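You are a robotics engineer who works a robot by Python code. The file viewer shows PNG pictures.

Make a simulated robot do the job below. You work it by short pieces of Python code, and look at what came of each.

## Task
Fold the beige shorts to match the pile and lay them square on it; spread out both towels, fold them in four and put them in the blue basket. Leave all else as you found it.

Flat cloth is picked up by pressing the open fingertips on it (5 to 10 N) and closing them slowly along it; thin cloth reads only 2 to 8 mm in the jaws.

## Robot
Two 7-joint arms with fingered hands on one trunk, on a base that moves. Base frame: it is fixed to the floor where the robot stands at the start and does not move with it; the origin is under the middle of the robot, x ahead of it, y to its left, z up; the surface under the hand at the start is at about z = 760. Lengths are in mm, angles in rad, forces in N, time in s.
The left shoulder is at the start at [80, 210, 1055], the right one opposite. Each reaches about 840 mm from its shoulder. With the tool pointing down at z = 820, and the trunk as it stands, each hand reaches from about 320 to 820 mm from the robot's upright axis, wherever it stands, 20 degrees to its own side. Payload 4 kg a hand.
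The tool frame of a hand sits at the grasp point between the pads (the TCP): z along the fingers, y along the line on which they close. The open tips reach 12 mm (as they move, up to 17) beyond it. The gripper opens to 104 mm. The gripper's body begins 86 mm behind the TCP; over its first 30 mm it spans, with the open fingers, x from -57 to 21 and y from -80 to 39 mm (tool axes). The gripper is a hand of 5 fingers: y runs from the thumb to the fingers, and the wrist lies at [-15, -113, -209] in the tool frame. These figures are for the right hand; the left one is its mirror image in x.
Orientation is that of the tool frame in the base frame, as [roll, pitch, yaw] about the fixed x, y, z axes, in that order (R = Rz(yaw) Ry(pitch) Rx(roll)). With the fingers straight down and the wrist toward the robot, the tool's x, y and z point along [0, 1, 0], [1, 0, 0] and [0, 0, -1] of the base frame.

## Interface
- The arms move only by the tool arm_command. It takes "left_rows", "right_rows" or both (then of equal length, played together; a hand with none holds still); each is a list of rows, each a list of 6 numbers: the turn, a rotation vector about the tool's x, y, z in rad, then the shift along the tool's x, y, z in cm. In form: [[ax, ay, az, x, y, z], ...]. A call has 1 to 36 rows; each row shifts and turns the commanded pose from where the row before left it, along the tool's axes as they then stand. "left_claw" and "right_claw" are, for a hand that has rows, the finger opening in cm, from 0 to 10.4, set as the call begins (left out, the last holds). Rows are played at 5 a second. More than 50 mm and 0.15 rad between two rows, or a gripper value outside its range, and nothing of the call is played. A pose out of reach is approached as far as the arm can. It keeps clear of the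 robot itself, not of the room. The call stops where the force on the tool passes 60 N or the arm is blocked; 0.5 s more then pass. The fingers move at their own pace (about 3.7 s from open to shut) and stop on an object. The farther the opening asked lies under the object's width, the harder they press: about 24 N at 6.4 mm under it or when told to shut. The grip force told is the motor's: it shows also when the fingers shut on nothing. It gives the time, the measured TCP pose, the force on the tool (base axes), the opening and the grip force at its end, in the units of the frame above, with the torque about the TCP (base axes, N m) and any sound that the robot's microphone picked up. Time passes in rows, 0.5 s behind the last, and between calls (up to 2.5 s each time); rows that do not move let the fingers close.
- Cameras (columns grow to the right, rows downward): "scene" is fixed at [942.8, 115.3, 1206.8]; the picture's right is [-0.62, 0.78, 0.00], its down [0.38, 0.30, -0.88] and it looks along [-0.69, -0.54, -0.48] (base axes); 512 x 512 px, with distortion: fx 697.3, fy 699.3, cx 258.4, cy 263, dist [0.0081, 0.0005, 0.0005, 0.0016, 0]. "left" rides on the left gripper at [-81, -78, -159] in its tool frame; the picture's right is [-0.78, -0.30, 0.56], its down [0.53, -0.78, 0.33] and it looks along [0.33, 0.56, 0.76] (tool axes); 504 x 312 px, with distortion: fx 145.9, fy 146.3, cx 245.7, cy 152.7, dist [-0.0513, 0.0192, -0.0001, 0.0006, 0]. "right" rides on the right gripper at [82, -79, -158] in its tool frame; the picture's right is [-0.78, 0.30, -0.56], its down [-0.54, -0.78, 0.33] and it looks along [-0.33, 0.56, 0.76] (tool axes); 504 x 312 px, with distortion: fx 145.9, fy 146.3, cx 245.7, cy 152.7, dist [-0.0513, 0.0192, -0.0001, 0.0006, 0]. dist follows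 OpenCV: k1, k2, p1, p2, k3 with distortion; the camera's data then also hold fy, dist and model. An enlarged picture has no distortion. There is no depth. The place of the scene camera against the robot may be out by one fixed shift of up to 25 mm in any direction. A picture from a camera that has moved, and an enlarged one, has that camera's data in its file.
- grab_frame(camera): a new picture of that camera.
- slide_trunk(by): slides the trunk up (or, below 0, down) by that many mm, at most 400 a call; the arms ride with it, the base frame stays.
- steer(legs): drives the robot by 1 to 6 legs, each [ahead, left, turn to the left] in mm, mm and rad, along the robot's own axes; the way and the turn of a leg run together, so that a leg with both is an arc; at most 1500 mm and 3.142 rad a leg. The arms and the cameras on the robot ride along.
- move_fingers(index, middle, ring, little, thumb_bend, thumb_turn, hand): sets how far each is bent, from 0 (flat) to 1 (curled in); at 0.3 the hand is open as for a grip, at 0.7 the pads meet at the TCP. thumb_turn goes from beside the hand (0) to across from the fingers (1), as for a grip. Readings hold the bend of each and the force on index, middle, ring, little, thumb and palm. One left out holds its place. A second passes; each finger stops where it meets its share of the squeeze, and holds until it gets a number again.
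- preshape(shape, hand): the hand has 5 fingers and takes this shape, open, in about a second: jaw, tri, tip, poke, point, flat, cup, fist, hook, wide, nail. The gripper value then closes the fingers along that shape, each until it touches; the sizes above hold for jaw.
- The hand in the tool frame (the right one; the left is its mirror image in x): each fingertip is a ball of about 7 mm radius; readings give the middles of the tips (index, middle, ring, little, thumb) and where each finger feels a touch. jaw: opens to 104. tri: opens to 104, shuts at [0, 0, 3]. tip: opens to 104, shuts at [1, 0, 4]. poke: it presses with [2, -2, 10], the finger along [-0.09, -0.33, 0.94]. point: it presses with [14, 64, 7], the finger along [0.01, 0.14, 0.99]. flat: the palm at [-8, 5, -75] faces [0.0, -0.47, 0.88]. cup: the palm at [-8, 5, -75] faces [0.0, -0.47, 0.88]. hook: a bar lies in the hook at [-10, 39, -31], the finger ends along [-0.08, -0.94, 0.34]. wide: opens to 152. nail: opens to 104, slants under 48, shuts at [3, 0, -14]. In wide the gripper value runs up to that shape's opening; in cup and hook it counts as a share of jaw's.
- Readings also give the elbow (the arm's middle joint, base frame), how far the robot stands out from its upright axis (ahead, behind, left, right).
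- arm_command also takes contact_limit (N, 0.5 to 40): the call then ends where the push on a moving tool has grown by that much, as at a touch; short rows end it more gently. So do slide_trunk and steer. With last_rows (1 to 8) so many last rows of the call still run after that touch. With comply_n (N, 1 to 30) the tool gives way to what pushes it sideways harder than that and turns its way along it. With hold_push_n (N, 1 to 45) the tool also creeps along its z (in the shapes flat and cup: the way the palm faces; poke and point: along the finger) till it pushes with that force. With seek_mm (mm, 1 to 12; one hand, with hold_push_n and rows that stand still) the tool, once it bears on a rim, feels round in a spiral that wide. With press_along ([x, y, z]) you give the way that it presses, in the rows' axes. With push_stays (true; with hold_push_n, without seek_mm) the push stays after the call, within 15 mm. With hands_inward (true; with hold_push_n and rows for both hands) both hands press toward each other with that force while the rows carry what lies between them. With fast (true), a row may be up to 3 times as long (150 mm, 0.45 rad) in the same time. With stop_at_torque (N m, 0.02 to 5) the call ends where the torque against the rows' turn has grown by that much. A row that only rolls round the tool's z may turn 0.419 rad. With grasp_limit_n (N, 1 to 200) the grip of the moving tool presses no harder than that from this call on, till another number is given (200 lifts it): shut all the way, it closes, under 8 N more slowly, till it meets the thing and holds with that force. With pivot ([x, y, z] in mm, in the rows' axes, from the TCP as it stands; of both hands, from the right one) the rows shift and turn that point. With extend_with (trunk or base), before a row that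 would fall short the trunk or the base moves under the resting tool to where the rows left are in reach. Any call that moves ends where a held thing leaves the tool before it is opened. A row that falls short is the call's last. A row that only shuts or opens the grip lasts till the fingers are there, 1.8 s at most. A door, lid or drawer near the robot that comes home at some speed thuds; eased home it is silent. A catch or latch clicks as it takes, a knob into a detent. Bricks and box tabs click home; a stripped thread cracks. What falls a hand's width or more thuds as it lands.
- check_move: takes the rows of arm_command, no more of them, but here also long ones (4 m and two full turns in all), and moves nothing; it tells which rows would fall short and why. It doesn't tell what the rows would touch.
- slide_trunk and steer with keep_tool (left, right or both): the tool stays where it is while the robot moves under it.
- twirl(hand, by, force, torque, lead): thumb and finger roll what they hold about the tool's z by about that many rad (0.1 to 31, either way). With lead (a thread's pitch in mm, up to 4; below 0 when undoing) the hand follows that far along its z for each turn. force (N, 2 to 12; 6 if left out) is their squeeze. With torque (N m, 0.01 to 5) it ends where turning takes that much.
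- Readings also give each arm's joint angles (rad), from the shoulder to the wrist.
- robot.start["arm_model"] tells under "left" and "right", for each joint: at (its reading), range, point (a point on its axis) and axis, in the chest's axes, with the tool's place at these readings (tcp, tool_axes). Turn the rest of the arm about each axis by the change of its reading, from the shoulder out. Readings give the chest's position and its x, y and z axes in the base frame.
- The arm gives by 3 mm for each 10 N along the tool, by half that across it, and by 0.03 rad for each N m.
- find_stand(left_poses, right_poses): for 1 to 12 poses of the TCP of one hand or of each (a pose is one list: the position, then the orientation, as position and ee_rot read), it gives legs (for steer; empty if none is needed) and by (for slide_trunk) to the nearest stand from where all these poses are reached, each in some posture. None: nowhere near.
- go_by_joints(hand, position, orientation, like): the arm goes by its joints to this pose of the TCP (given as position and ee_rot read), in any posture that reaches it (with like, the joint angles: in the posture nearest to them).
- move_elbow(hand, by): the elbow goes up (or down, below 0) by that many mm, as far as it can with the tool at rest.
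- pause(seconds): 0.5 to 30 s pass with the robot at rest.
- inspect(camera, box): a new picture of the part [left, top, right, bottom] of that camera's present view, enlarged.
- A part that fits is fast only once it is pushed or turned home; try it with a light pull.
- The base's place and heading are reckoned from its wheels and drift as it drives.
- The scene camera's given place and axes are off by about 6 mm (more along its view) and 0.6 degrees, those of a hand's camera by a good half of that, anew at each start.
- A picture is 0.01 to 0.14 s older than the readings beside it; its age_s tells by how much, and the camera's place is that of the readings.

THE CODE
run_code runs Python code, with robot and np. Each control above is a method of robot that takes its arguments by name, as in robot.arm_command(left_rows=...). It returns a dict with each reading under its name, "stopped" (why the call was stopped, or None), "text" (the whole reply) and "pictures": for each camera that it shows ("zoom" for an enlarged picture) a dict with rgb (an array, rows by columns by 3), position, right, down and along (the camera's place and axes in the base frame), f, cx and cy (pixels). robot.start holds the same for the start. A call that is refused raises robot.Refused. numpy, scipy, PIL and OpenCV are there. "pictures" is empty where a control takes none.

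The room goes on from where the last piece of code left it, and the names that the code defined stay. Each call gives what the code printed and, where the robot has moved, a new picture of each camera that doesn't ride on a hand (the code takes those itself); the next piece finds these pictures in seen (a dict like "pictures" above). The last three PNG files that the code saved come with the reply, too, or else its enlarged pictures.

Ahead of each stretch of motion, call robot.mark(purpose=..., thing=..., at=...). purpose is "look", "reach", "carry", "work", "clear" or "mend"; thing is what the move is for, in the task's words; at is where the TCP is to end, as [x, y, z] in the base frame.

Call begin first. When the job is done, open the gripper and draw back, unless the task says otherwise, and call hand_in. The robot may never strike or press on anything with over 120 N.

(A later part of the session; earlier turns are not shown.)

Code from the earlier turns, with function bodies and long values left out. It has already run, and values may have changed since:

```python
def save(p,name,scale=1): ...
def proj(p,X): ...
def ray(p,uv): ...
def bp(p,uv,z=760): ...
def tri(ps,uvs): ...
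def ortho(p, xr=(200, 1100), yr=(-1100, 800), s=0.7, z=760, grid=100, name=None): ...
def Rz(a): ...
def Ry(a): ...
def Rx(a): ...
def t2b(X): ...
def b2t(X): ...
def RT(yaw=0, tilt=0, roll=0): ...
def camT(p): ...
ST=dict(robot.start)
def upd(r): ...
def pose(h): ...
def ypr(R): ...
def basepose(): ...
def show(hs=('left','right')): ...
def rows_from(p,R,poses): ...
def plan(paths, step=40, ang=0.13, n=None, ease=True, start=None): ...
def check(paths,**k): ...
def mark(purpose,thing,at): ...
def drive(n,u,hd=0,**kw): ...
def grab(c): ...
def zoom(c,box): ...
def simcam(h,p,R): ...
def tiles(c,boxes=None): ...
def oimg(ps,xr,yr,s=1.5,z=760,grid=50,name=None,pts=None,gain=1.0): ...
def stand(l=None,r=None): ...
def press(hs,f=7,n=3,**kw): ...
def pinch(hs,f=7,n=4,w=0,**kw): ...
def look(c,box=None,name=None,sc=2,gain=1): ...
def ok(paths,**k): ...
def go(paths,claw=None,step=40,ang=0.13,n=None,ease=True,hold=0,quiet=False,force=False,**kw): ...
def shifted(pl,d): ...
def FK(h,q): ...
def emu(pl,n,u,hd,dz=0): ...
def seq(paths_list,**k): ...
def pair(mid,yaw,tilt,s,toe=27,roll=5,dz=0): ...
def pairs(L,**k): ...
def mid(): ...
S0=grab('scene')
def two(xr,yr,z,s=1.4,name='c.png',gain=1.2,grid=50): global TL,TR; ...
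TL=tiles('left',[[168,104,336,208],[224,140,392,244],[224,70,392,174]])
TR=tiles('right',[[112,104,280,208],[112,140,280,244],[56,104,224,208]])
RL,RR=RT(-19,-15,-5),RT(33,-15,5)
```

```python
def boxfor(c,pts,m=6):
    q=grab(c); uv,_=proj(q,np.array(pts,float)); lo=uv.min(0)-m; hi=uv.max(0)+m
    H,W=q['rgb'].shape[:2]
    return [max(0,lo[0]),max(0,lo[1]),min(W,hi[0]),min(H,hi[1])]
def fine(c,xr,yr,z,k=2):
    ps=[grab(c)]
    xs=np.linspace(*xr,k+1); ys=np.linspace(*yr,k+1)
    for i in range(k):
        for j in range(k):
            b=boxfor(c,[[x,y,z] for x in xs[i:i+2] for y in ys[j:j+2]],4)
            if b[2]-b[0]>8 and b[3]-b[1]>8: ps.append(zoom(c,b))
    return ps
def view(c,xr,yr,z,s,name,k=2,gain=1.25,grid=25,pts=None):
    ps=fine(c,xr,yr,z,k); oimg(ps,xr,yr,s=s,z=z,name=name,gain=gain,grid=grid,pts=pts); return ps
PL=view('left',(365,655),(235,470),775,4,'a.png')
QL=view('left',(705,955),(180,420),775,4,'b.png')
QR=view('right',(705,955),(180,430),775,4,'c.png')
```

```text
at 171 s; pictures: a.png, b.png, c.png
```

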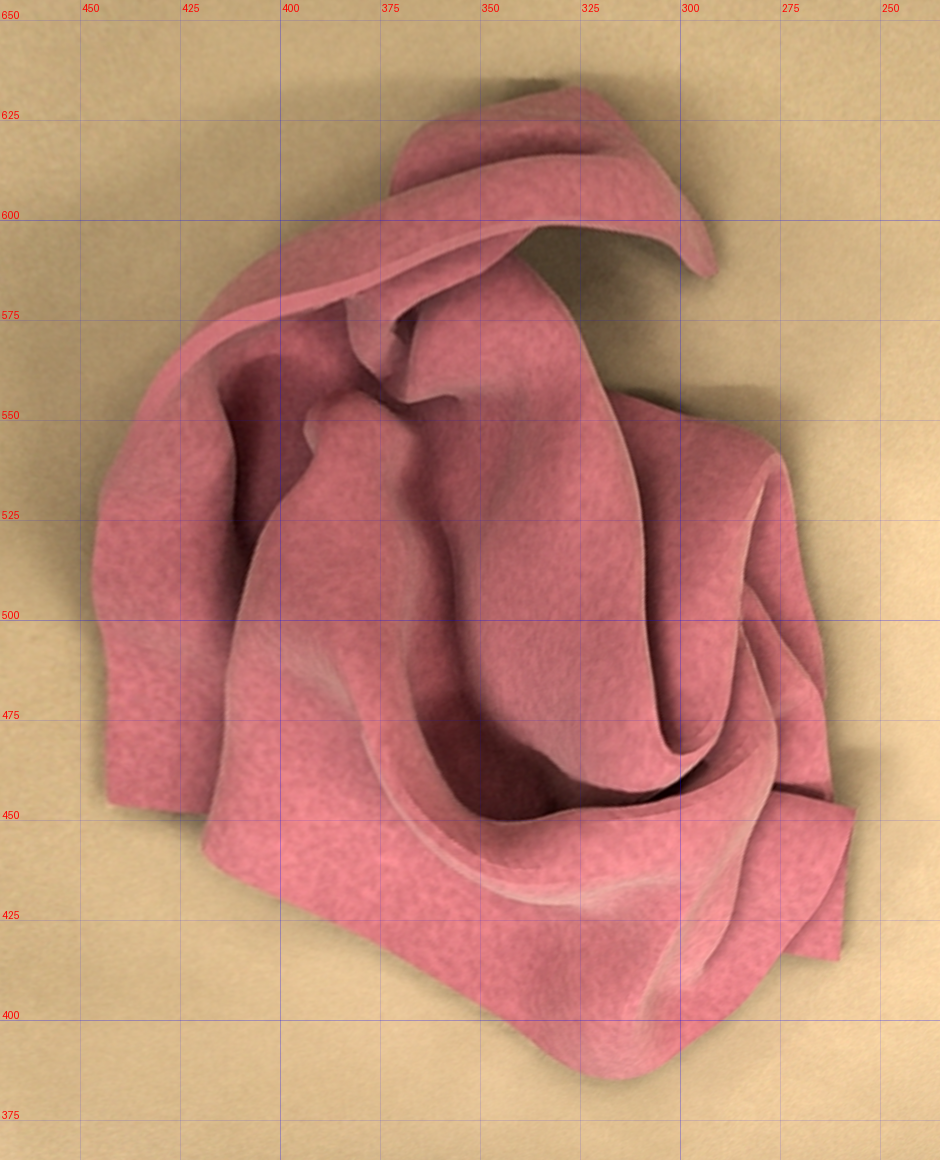

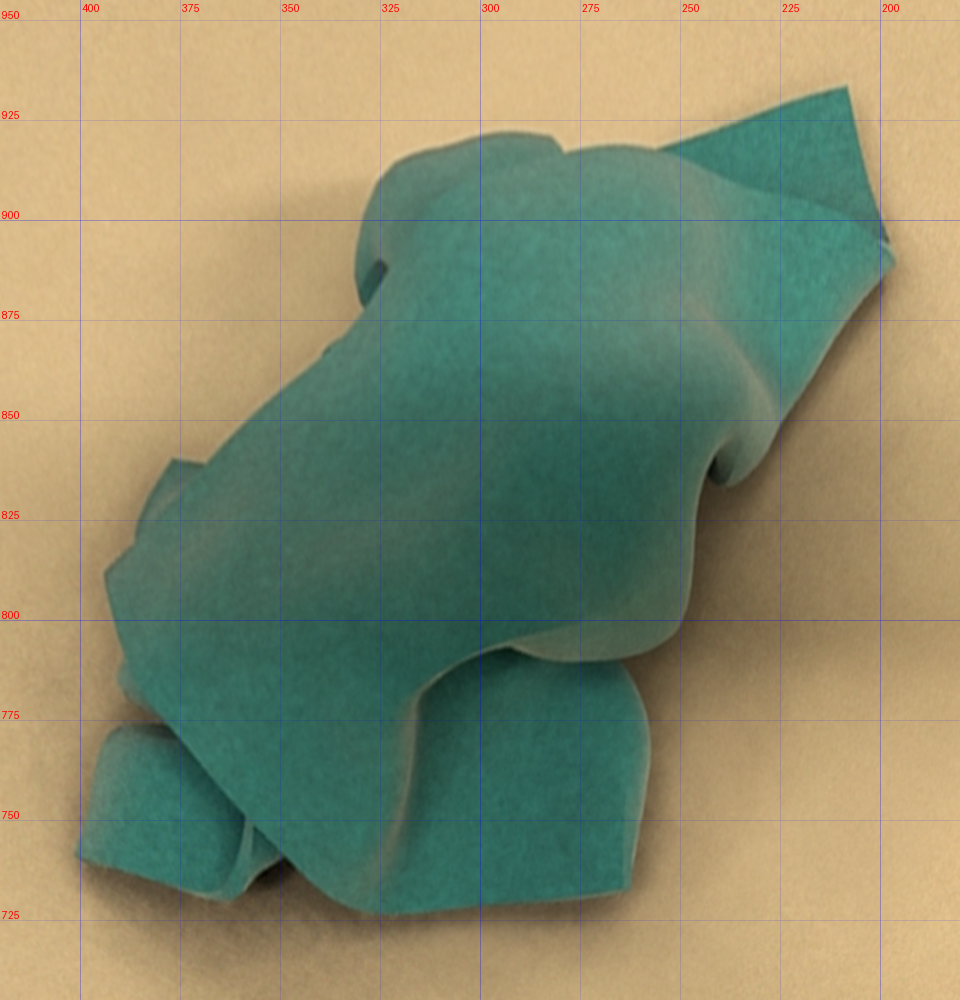

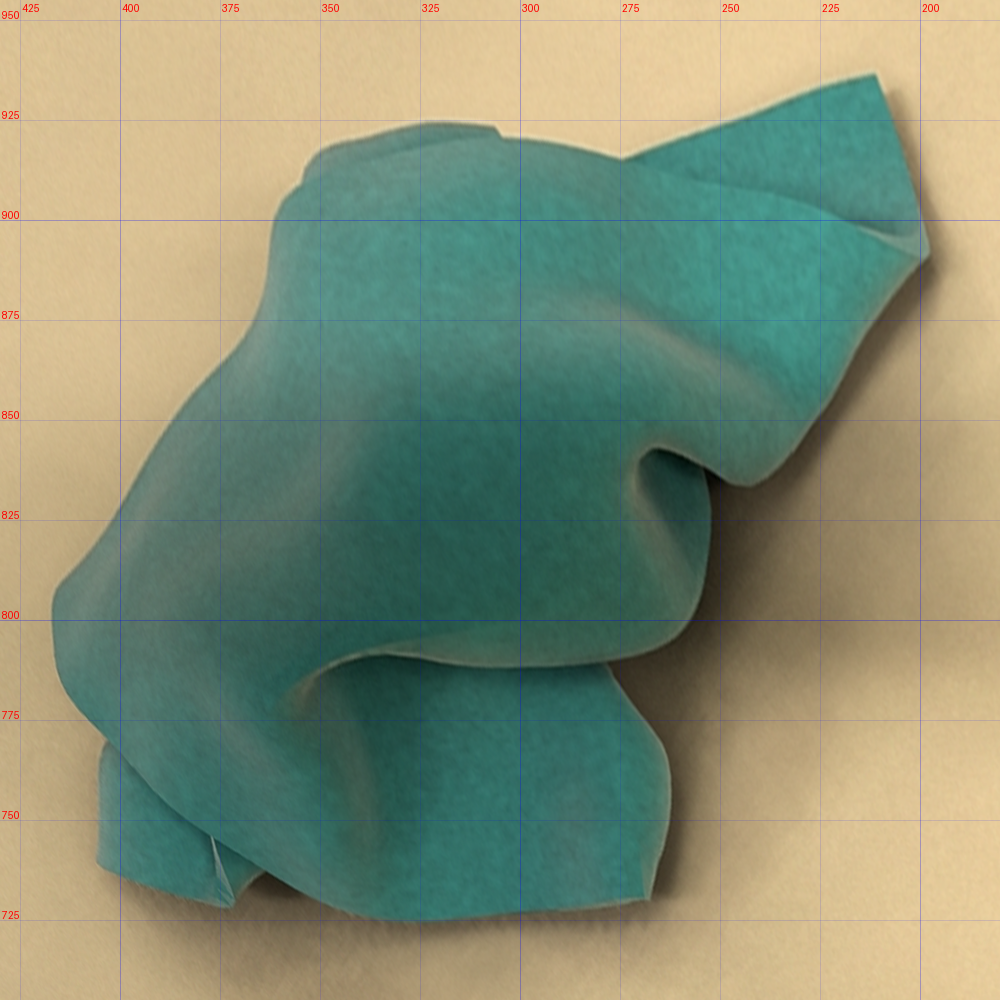

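```python
mark('reach','pink towel',[603,315,865])
pth={'left':[([500,425,930],RT(0)),([482,432,865],RT(0))],'right':[([590,220,930],RT(55)),([603,312,865],RT(80))]}
r=go(pth,claw={'left':3.8,'right':3.8})
PL=view('left',(400,660),(240,480),775,3.6,'a.png')
PR=view('right',(420,680),(240,480),775,3.6,'b.png')
print(PL[0]['position'],PR[0]['position'])
look('right',[130,110,290,260],'c.png',2,1.3);
```

```text
t 174.3 stopped None base [ 18. 179.] 1.1 chest z 1068.6
  left [482. 433. 865.] [-0.  -0.3 -0.2] F [1.6 0.  0. ] w 38.1 gf 0.1 [0.0, 0.0, 0.0, 0.0, 0.1, 0.1] elb [184. 641. 937.]
  right [603.2 311.9 865. ] [79.9 -0.   0. ] F [-1.2 -2.   0. ] w 37.8 gf 0.1 [0.0, 0.1, 0.0, 0.0, 0.0, 0.0] elb [ 390.  -15. 1010.]
[ 404.30249343  351.23215088 1023.5       ] [ 508.272416    248.69481524 1023.1       ]
at 174 s; pictures: scene, a.png, b.png, c.png
```

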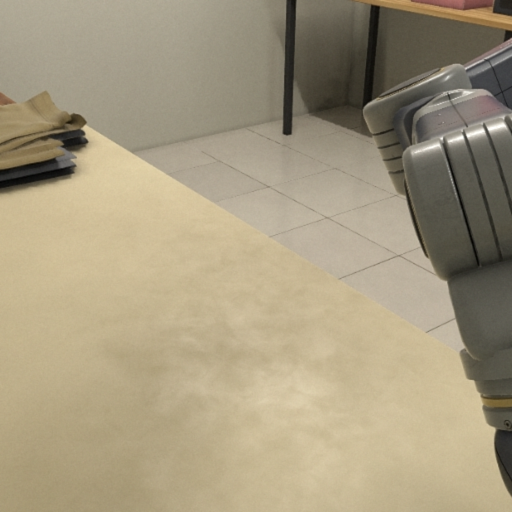

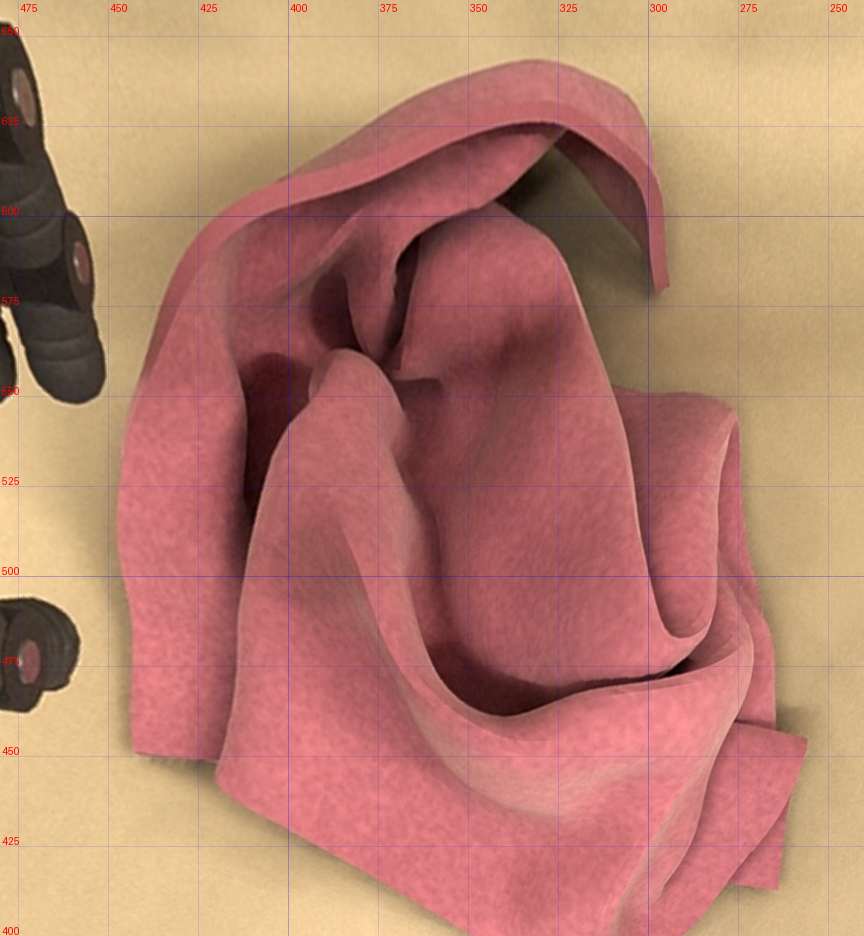

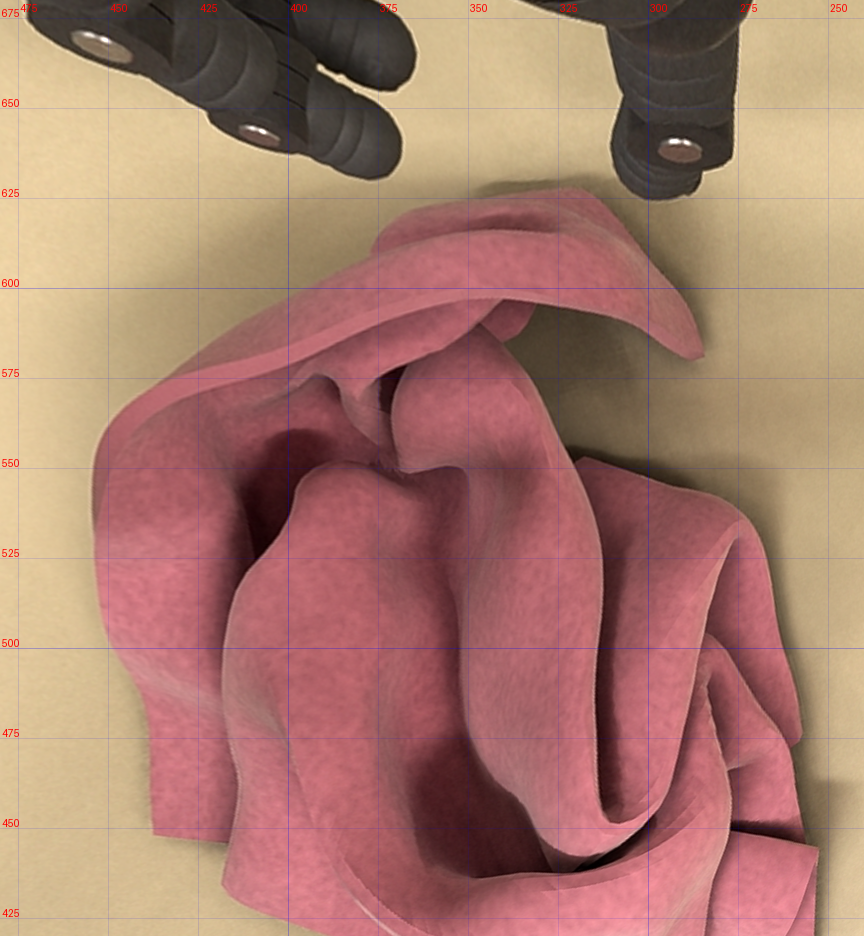

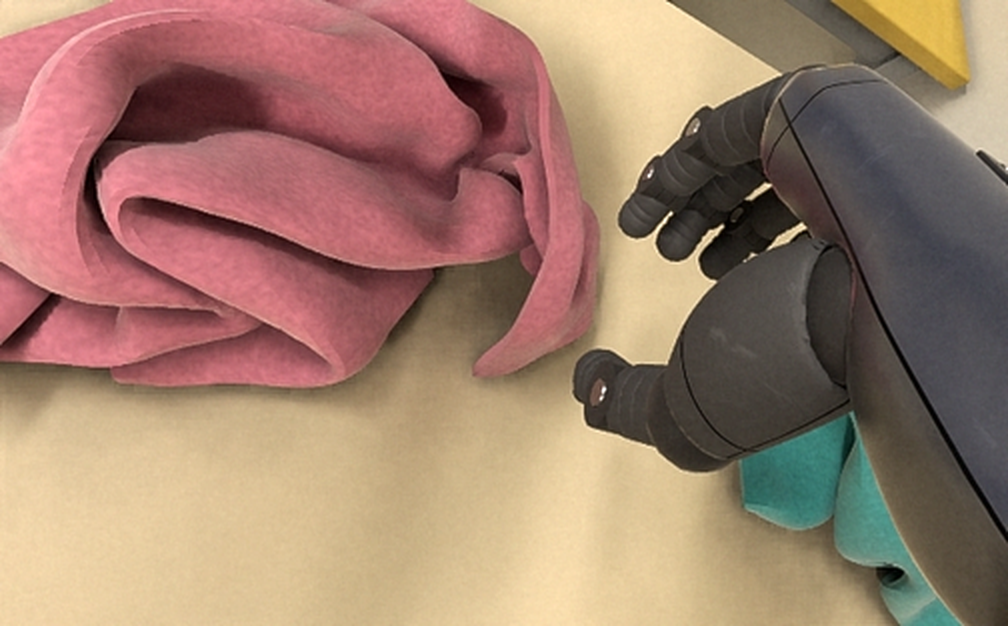

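```python
mark('reach','pink towel',[593,309,772])
r=go({'left':[([476,438,825],RT(0)),([475,438,773],RT(0))],'right':[([595,310,825],RT(76)),([593,309,773],RT(76))]},claw={'left':3.0,'right':2.6},step=20)
r=press(('left','right'),7,n=3)
look('left',[190,120,330,240],'c.png',2,1.3);
r=pinch(('left','right'),7,n=3)
print(ST['left_fingertips'],ST['right_fingertips'])
look('left',[190,120,330,240],'a.png',2,1.3);look('right',[170,120,310,240],'b.png',2,1.3);
```

```text
t 176.0 stopped None base [ 18. 179.] 1.1 chest z 1068.4
  left [476.1 437.2 774.7] [-0.   0.5 -0.1] F [ 1.  -1.5  4.5] w 28.3 gf 0.1 [0.1, 0.1, 0.0, 0.0, 0.0, 0.0] elb [132. 622. 885.]
  right [592.7 309.8 776.5] [76.2  0.4  0. ] F [-1.8 -0.7  7.2] w 27.4 gf 0.0 [0.0, 0.1, 0.0, 0.0, 0.0, 0.1] elb [375. -27. 957.]
t 176.7 stopped None base [ 18. 179.] 1.1 chest z 1068.3
  left [475.9 437.2 774.1] [ 0.   0.7 -0.1] F [ 1.1 -1.8  7. ] w 31.1 gf 0.0 [0.1, 0.0, 0.1, 0.0, 0.1, 0.1] elb [131. 622. 884.]
  right [593.  309.6 776.7] [76.1  0.5  0. ] F [-1.  -0.9  7.7] w 26.3 gf 0.1 [0.0, 0.0, 0.0, 0.0, 0.1, 0.1] elb [375. -27. 957.]
t 179.3 stopped None base [ 18. 179.] 1.1 chest z 1068.2
  left [476.3 437.5 773.9] [-0.   0.5 -0.1] F [2.5 1.  6. ] w 0.0 gf 24.4 [0.0, 0.1, 0.0, 0.0, 0.1, 0.0] elb [132. 622. 884.]
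  right [592.5 310.4 775.8] [76.2  0.4  0. ] F [1.  1.1 6.9] w 0.0 gf 23.9 [0.0, 0.0, 0.0, 0.1, 0.0, 0.0] elb [376. -26. 957.]
[[-6.2, 0.9, 2.4], [10.2, 0.4, 4.3], [27.9, 0.2, -0.4], [42.5, 2.0, -12.1], [1.4, -1.7, 1.9]] [[7.2, 1.8, 3.6], [-12.0, -1.6, 4.0], [-28.1, -0.3, 0.0], [-41.8, 2.0, -12.5], [-3.0, 0.1, 1.9]]
at 179 s; pictures: scene, c.png, a.png, b.png
```

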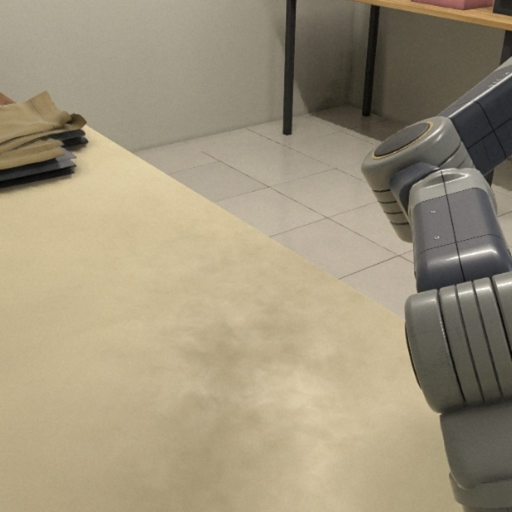

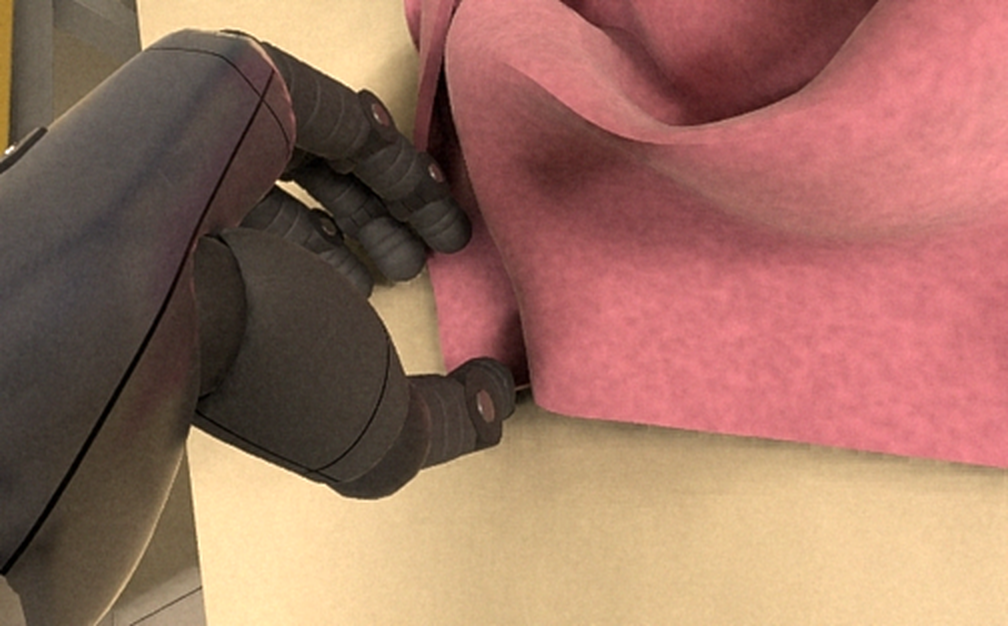

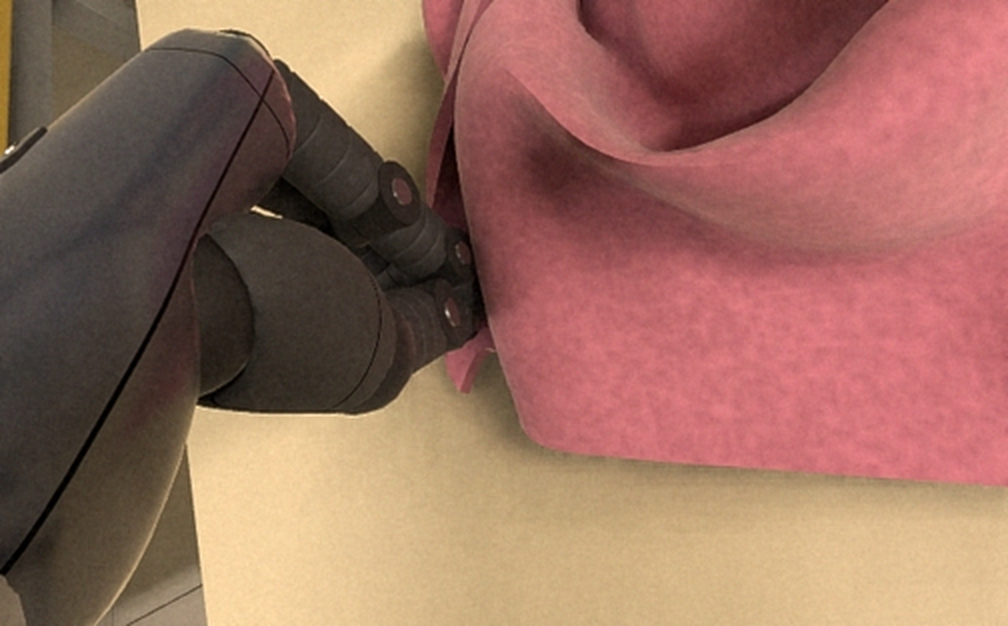

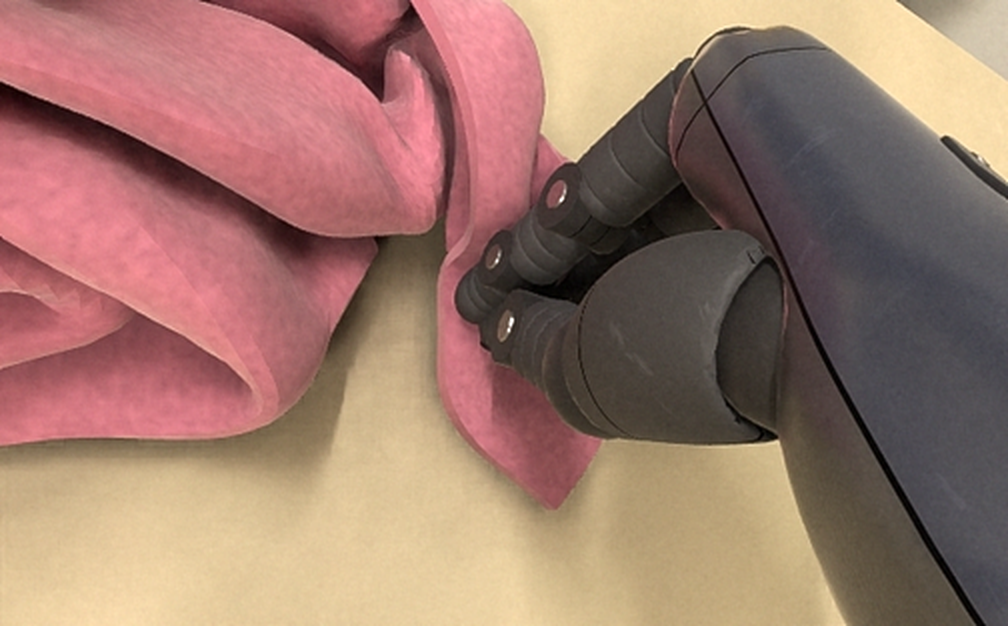

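```python
mark('mend','pink towel',[595,295,810])
r=go({'left':[([475,440,810],RT(0))],'right':[([595,298,810],RT(76))]},claw={'left':4.8,'right':4.8},step=15,hold=3)
PL=view('left',(400,600),(330,500),765,4.5,'a.png')
PR=view('right',(500,680),(210,410),765,4.5,'b.png')
print(ST['left_fingertips'],ST['right_fingertips'])
```

```text
t 180.9 stopped None base [ 18. 179.] 1.1 chest z 1068.2
  left [474.5 439.1 807.7] [ 0.  -0.1  0.2] F [-0.1 -2.1  1.1] w 46.8 gf 0.1 [0.0, 0.1, 0.1, 0.0, 0.0, 0.0] elb [147. 630. 899.]
  right [595.  297.3 806.7] [76.2 -0.5  0.3] F [-0.6  0.3 -1.7] w 47.0 gf 0.0 [0.0, 0.1, 0.0, 0.0, 0.0, 0.0] elb [380. -34. 969.]
[[-6.3, 31.3, 3.8], [10.7, 30.9, 4.2], [28.8, 31.2, 0.0], [43.4, 34.2, -11.5], [0.1, -32.5, 2.7]] [[5.9, 31.1, 4.3], [-10.8, 30.7, 4.9], [-27.1, 30.6, 0.3], [-41.4, 32.8, -11.3], [0.4, -32.1, 2.3]]
at 181 s; pictures: scene, a.png, b.png
```

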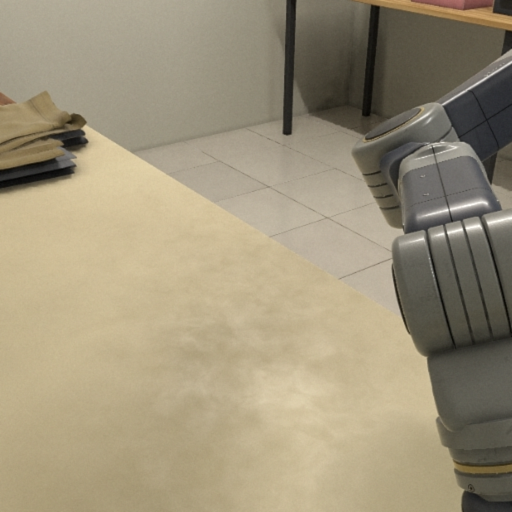

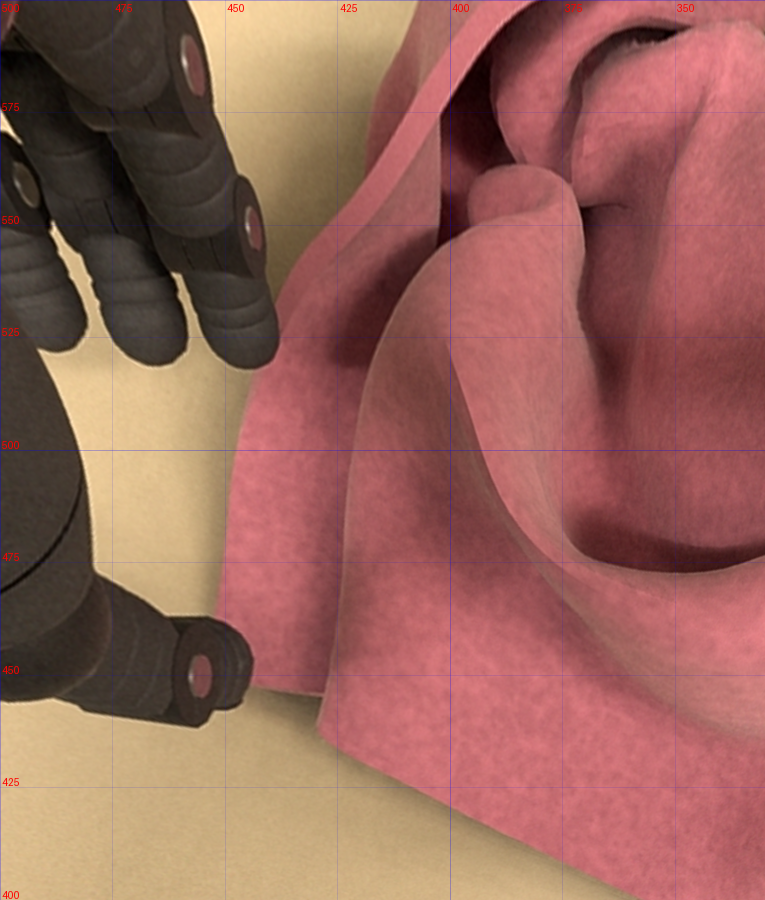

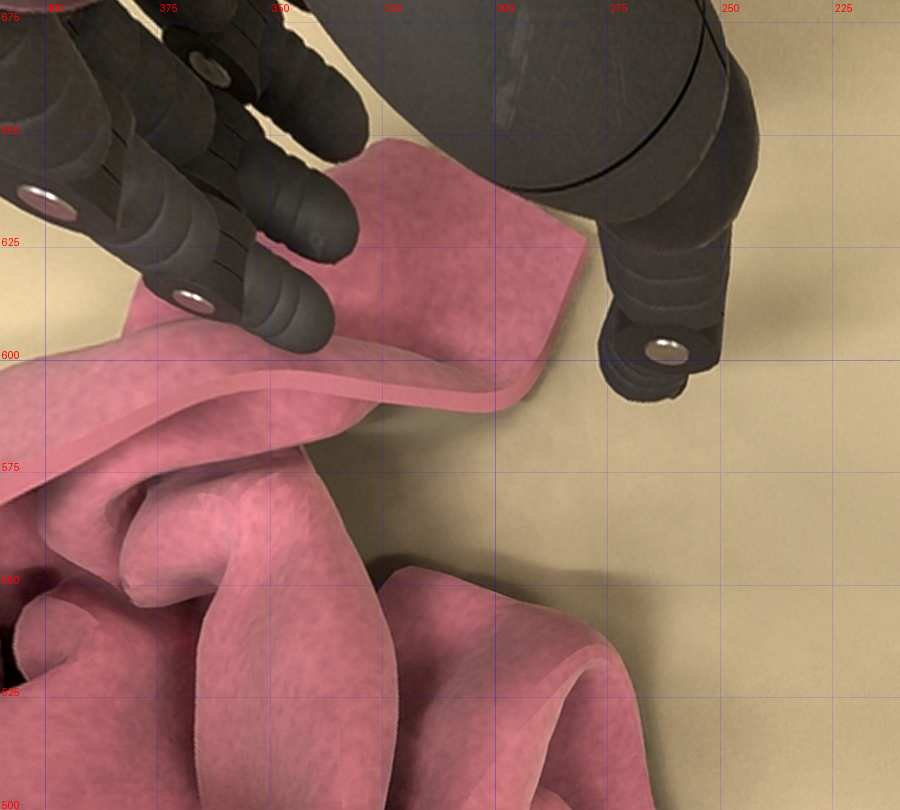

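```python
RL,RR=RT(-7,2.5),RT(92,2.5)
mark('reach','pink towel',[621,323,774])
r=go({'left':[([488,437,803],RL),([490,436,775],RL)],'right':[([618,320,805],RR),([621,323,775],RR)]},step=18)
r=press(('left','right'),8,n=3)
r=pinch(('left','right'),8,n=3)
print(ST['left_fingertips'],ST['right_fingertips'])
look('left',[190,120,330,240],'a.png',2,1.3);look('right',[170,120,310,240],'b.png',2,1.3);
```

```text
t 182.5 stopped None base [ 18. 179.] 1.1 chest z 1075.1
  left [489.6 436.2 775.7] [-6.8  2.3 -0.1] F [-0.5 -1.5  2.8] w 46.8 gf 0.0 [0.1, 0.1, 0.0, 0.1, 0.1, 0.1] elb [128. 619. 887.]
  right [622.1 323.3 776.8] [92.   3.  -0.4] F [-2.7 -0.8  4.9] w 47.0 gf 0.1 [0.1, 0.0, 0.1, 0.0, 0.0, 0.1] elb [ 376.   53. 1004.]
t 183.6 stopped None base [ 18. 179.] 1.1 chest z 1075.0
  left [489.9 436.4 774.1] [-6.8  2.2 -0.1] F [-0.4  0.3  6.2] w 48.4 gf 0.1 [0.1, 0.1, 0.0, 0.0, 0.0, 0.1] elb [128. 619. 886.]
  right [621.7 323.8 776.7] [92.1  3.2 -0.4] F [-0.7 -1.5  8. ] w 47.0 gf 0.0 [0.0, 0.0, 0.1, 0.0, 0.1, 0.0] elb [ 375.   55. 1005.]
t 186.4 stopped None base [ 18. 179.] 1.1 chest z 1075.1
  left [489.8 435.9 774.3] [-6.7  2.4 -0.1] F [ 0.1 -1.7  5.6] w 0.0 gf 23.4 [0.0, 0.0, 0.1, 0.0, 0.0, 0.0] elb [128. 618. 885.]
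  right [621.9 324.4 777. ] [92.   3.2 -0.6] F [0.2 0.9 8.2] w 1.4 gf 23.9 [0.0, 0.0, 0.0, 0.0, 0.0, 0.0] elb [ 375.   55. 1004.]
[[-7.1, 2.1, 3.8], [12.8, 1.2, 3.5], [27.8, -0.6, 0.9], [43.2, 2.0, -11.9], [1.7, -11.5, 2.4]] [[7.6, 9.9, 4.1], [-11.5, 6.7, 3.9], [-26.9, 1.9, 0.8], [-42.1, 4.3, -12.1], [1.8, -9.2, 2.4]]
at 187 s; pictures: scene, a.png, b.png
```

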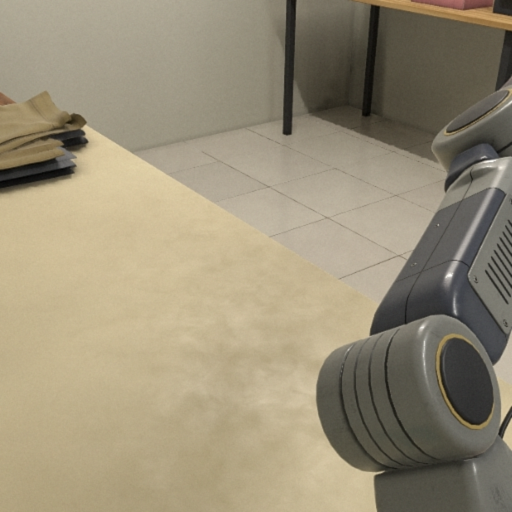

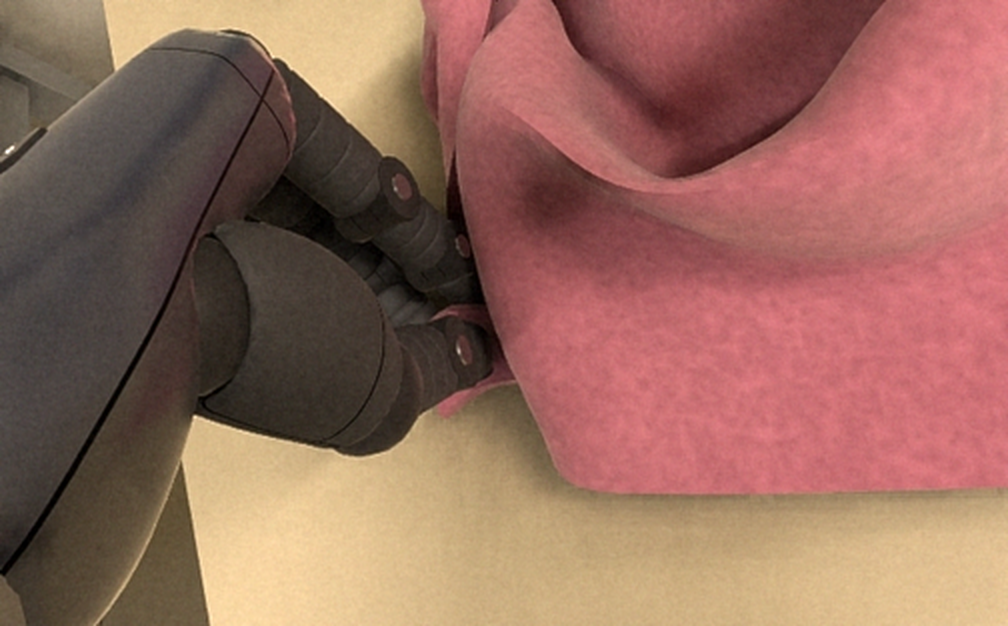

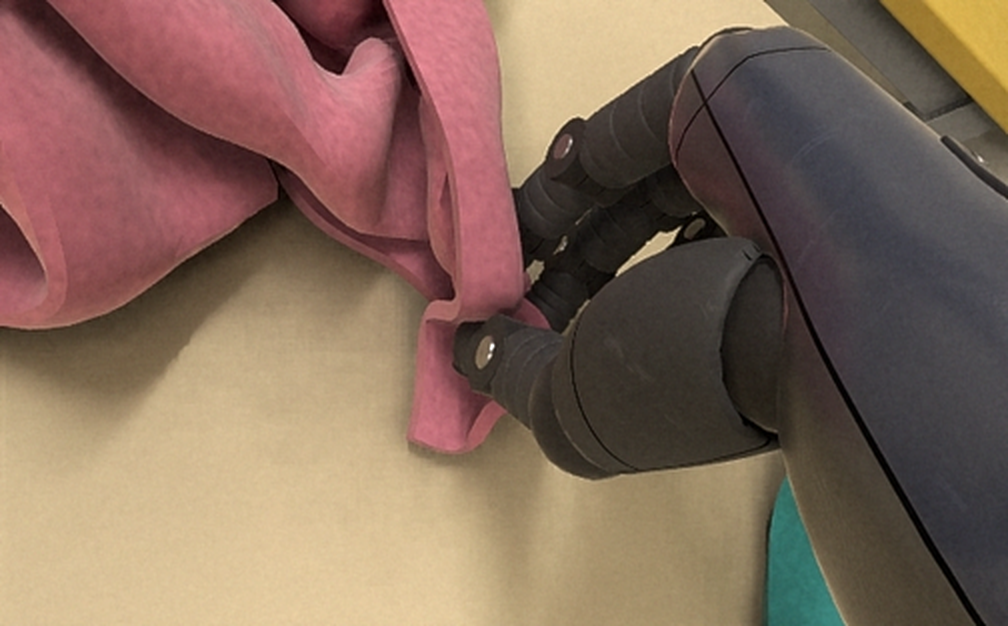

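```python
mark('work','pink towel',[530,170,1130])
pth={'left':[([492,436,830],RT(-10)),([515,400,980],RT(-40)),([530,365,1130],RT(-65))],'right':[([615,320,830],RT(90)),([575,245,980],RT(80)),([535,170,1130],RT(68))]}
print(ok(pth,step=30))
r=go(pth,step=30)
look('left');look('right');
```

```text
(True, 'every row is in reach\nleft ')
t 190.6 stopped None base [ 18. 179.] 1.1 chest z 1075.0
  left [ 529.8  363.9 1125.1] [-65.4   0.   -0.1] F [ 0.3 -1.4  1.2] w 0.0 gf 24.6 [0.0, 0.0, 0.0, 0.0, 0.0, 0.1] elb [ 311.  585. 1124.]
  right [ 536.   172.  1127.1] [68.  -0.7  0.1] F [-1.1 -0.6 -1. ] w 1.1 gf 24.7 [0.1, 0.1, 0.0, 0.0, 0.0, 0.1] elb [ 382. -111. 1126.]
at 191 s; pictures: scene, left.png, right.png
```

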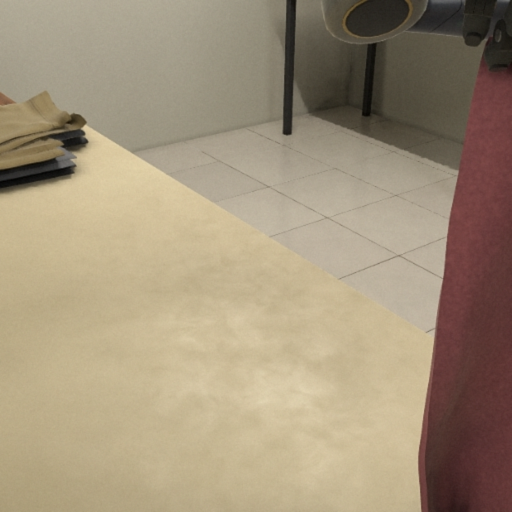

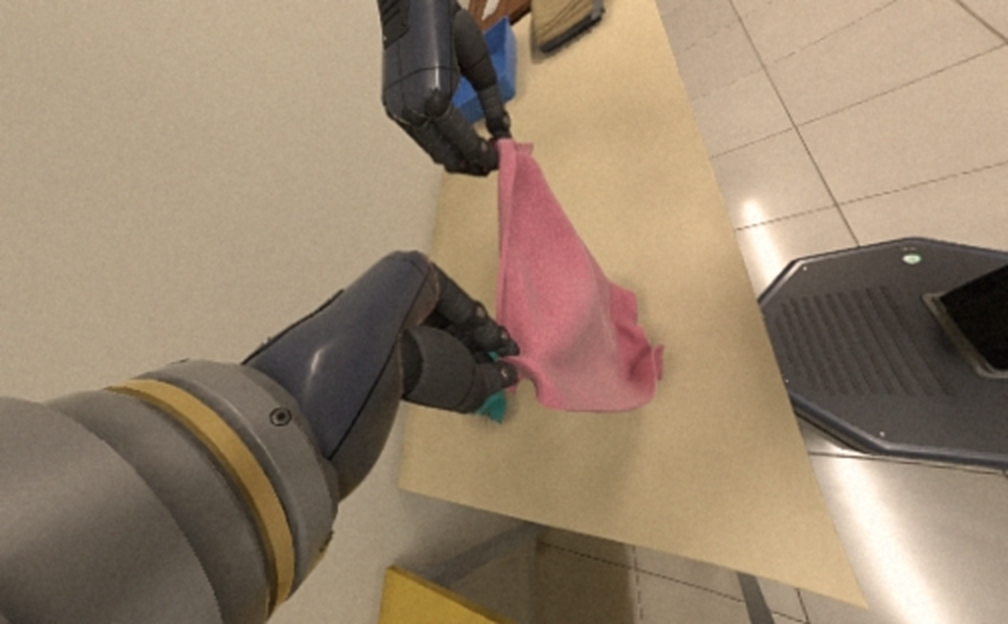

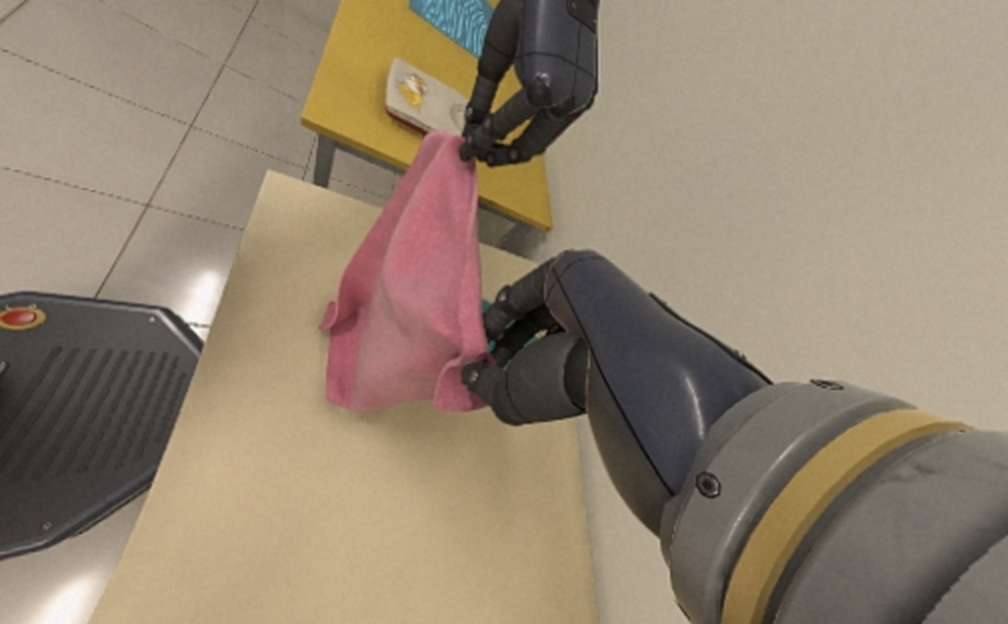

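```python
mark('work','pink towel',[535,170,1290])
r=upd(robot.slide_trunk(by=160)); show()
look('left',[200,55,360,225],'a.png',2,1.2);look('right',[140,55,300,225],'b.png',2,1.2);
```

```text
t 193.9 stopped None base [ 18. 179.] 1.1 chest z 1233.2
  left [ 530.7  363.8 1284.1] [-65.3   0.   -0.1] F [ 1.3 -1.8 -0.1] w 0.0 gf 23.8 [0.0, 0.1, 0.1, 0.0, 0.0, 0.1] elb [ 312.  584. 1283.]
  right [ 537.1  172.3 1286.6] [68.  -0.8  0.2] F [0.3 0.9 0.6] w 1.1 gf 23.8 [0.0, 0.0, 0.1, 0.0, 0.0, 0.0] elb [ 381. -110. 1286.]
at 195 s; pictures: scene, a.png, b.png
```

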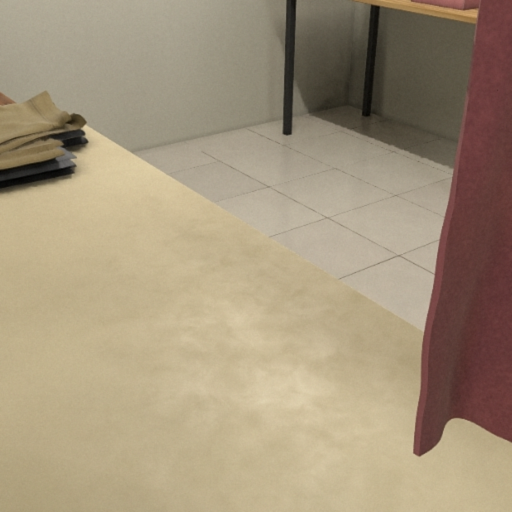

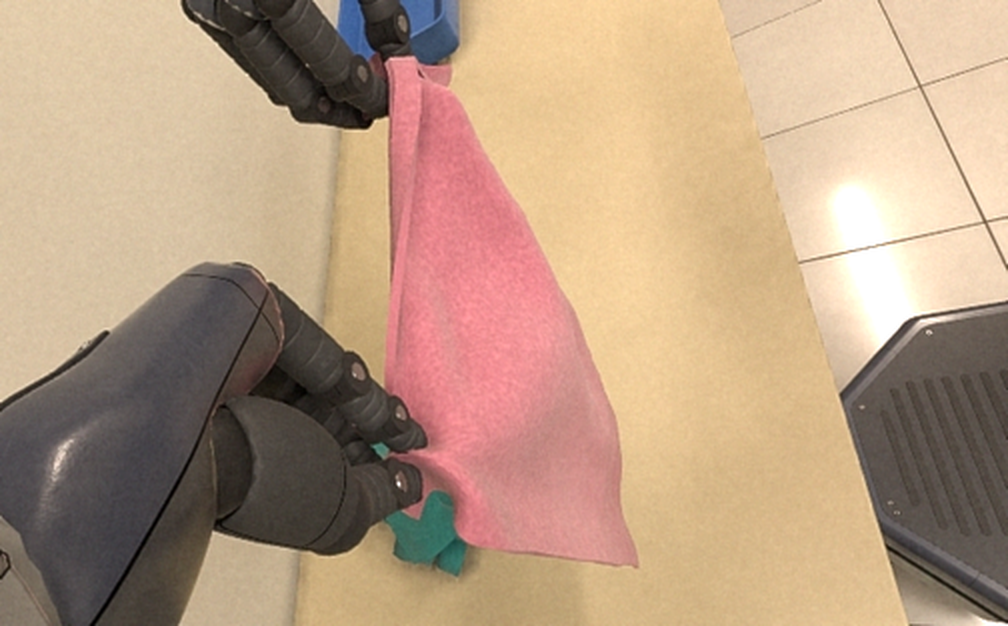

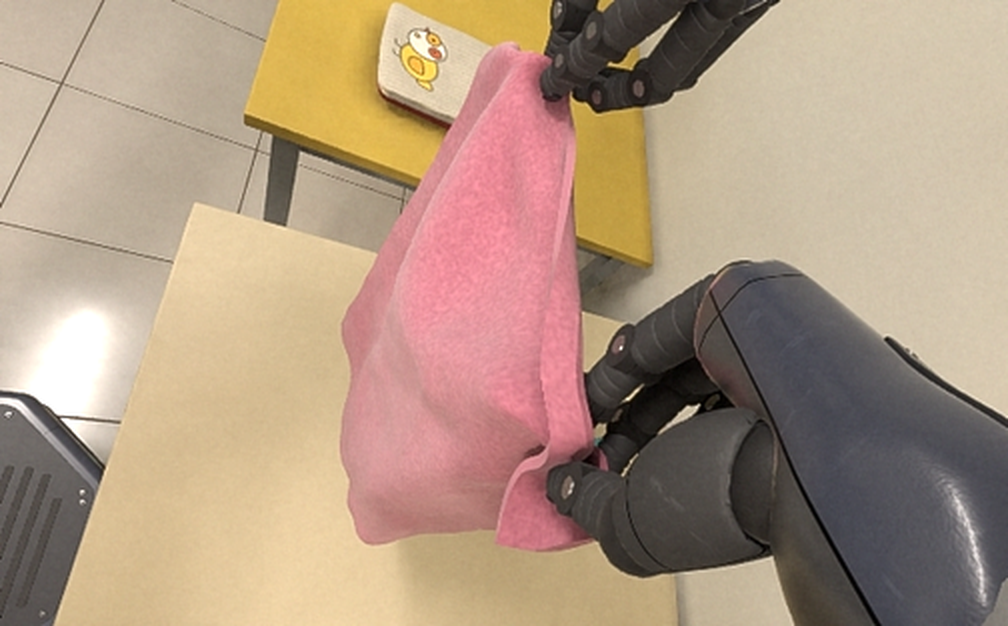

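```python
d=ray(S0,np.array([(418,455)]))[0];o=S0['position']; print([np.round(o+d*(u-o[1])/d[1]).tolist() for u in (100,150,200)])
mark('work','pink towel',[265,-390,880])
r=drive(-250,-385,1.0)
look('scene',None,'a.png',2,1.3)
TL=tiles('left',[[168,70,336,174],[168,140,336,244]]); print(mid())
```

```text
[[525.0, 100.0, 802.0], [592.0, 150.0, 878.0], [658.0, 200.0, 955.0]]
leg [-2.78461e+02 -5.58576e+02 -3.00000e-03]
t 199.4 stopped None base [-268. -381.] 1.1 chest z 1232.9
  left [ 250.8 -196.  1285.1] [-65.4  -0.    0.2] F [-0.  -3.2  0. ] w 0.0 gf 24.0 [0.0, 0.1, 0.0, 0.0, 0.0, 0.0] elb [  43.   16. 1270.]
  right [ 257.2 -388.1 1287.5] [67.9 -0.7  0.1] F [-1.1  1.9  0.8] w 1.1 gf 24.1 [0.1, 0.1, 0.1, 0.1, 0.0, 0.0] elb [ 103. -669. 1286.]
[ 253.99930016 -292.04793788 1286.3       ]
at 201 s; pictures: scene, a.png
```

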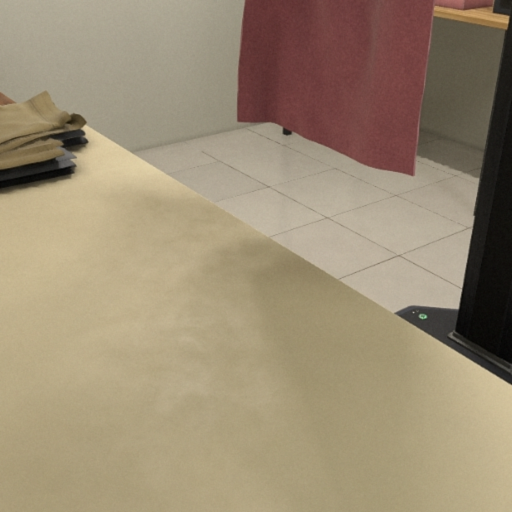

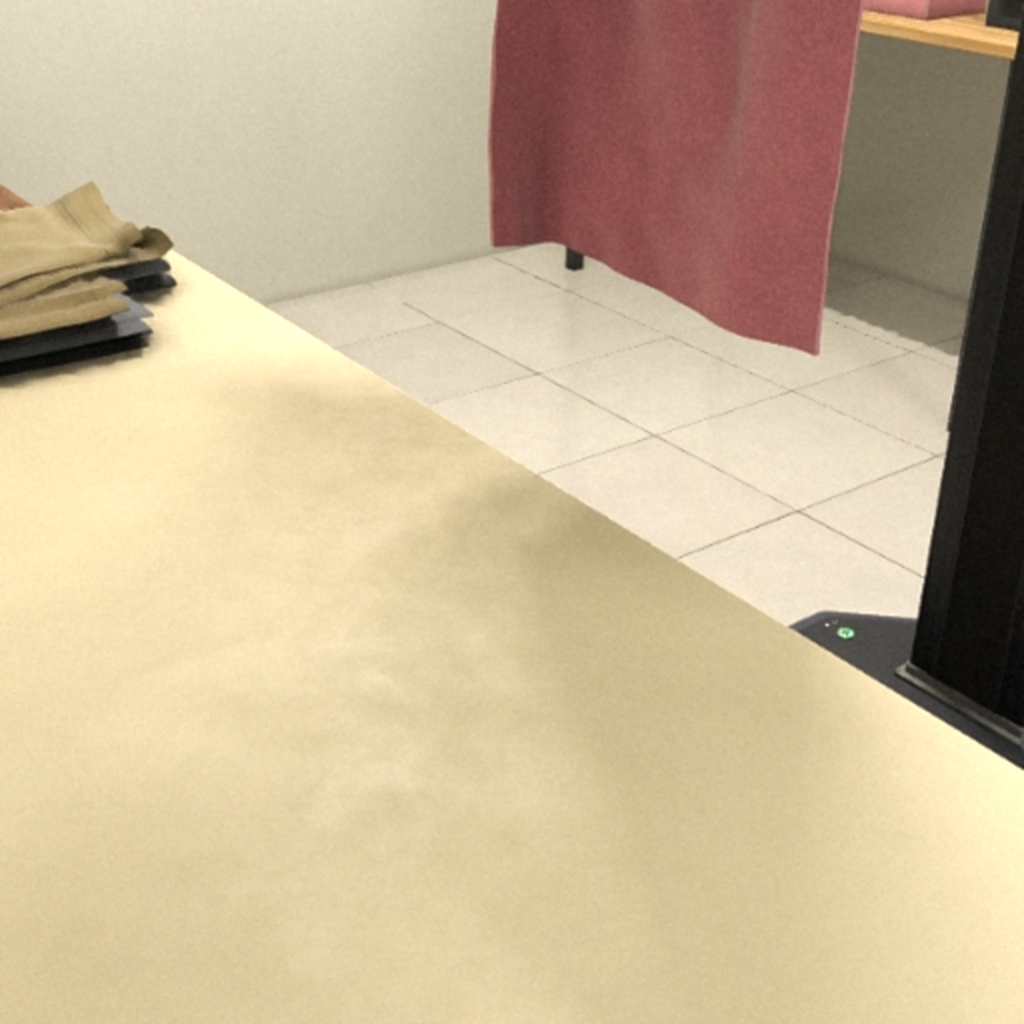

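```python
for uv in [(409,176),(247,122)]:
    d=ray(S0,np.array([uv]))[0];o=S0['position']; print([np.round(o+d*(n-o[0])/d[0]).tolist() for n in (230,260,300)])
r=upd(robot.slide_trunk(by=-165))
r=go({'left':[([254,-196,850],RT(-65))],'right':[([254,-388,850],RT(68))]},step=40)
r=drive(150,-381,1.0)
look('left',None,'a.png');look('right',None,'b.png');
```

```text
[[230.0, -197.0, 878.0], [260.0, -171.0, 894.0], [300.0, -136.0, 914.0]]
[[230.0, -555.0, 860.0], [260.0, -512.0, 876.0], [300.0, -455.0, 897.0]]
t 208.8 stopped None base [-268. -381.] 1.1 chest z 1068.3
  left [ 254.5 -195.7  849.5] [-64.9  -0.    0. ] F [ 1.1 -0.2  1.1] w 0.0 gf 24.0 [0.0, 0.0, 0.0, 0.0, 0.1, 0.0] elb [-23.  39. 930.]
  right [ 254.5 -388.   849.3] [68.   0.1  0.1] F [-1.9  0.7  0. ] w 1.1 gf 24.0 [0.0, 0.0, 0.1, 0.0, 0.0, 0.0] elb [  56. -718.  937.]
leg [ 4.18339e+02 -8.02100e+00 -2.00000e-03]
t 211.9 stopped None base [ 149. -387.] 0.9 chest z 1068.3
  left [ 668.8 -202.5  850.6] [-65.2   0.1   0.1] F [ 1.7 -2.8  1.5] w 0.0 gf 24.3 [0.1, 0.1, 0.1, 0.1, 0.0, 0.0] elb [393.  34. 930.]
  right [ 667.7 -395.1  850.3] [67.6  0.2  0. ] F [0.4 2.8 1.6] w 1.1 gf 24.2 [0.0, 0.0, 0.0, 0.1, 0.0, 0.0] elb [ 468. -724.  937.]
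at 213 s; pictures: scene, a.png, b.png
```

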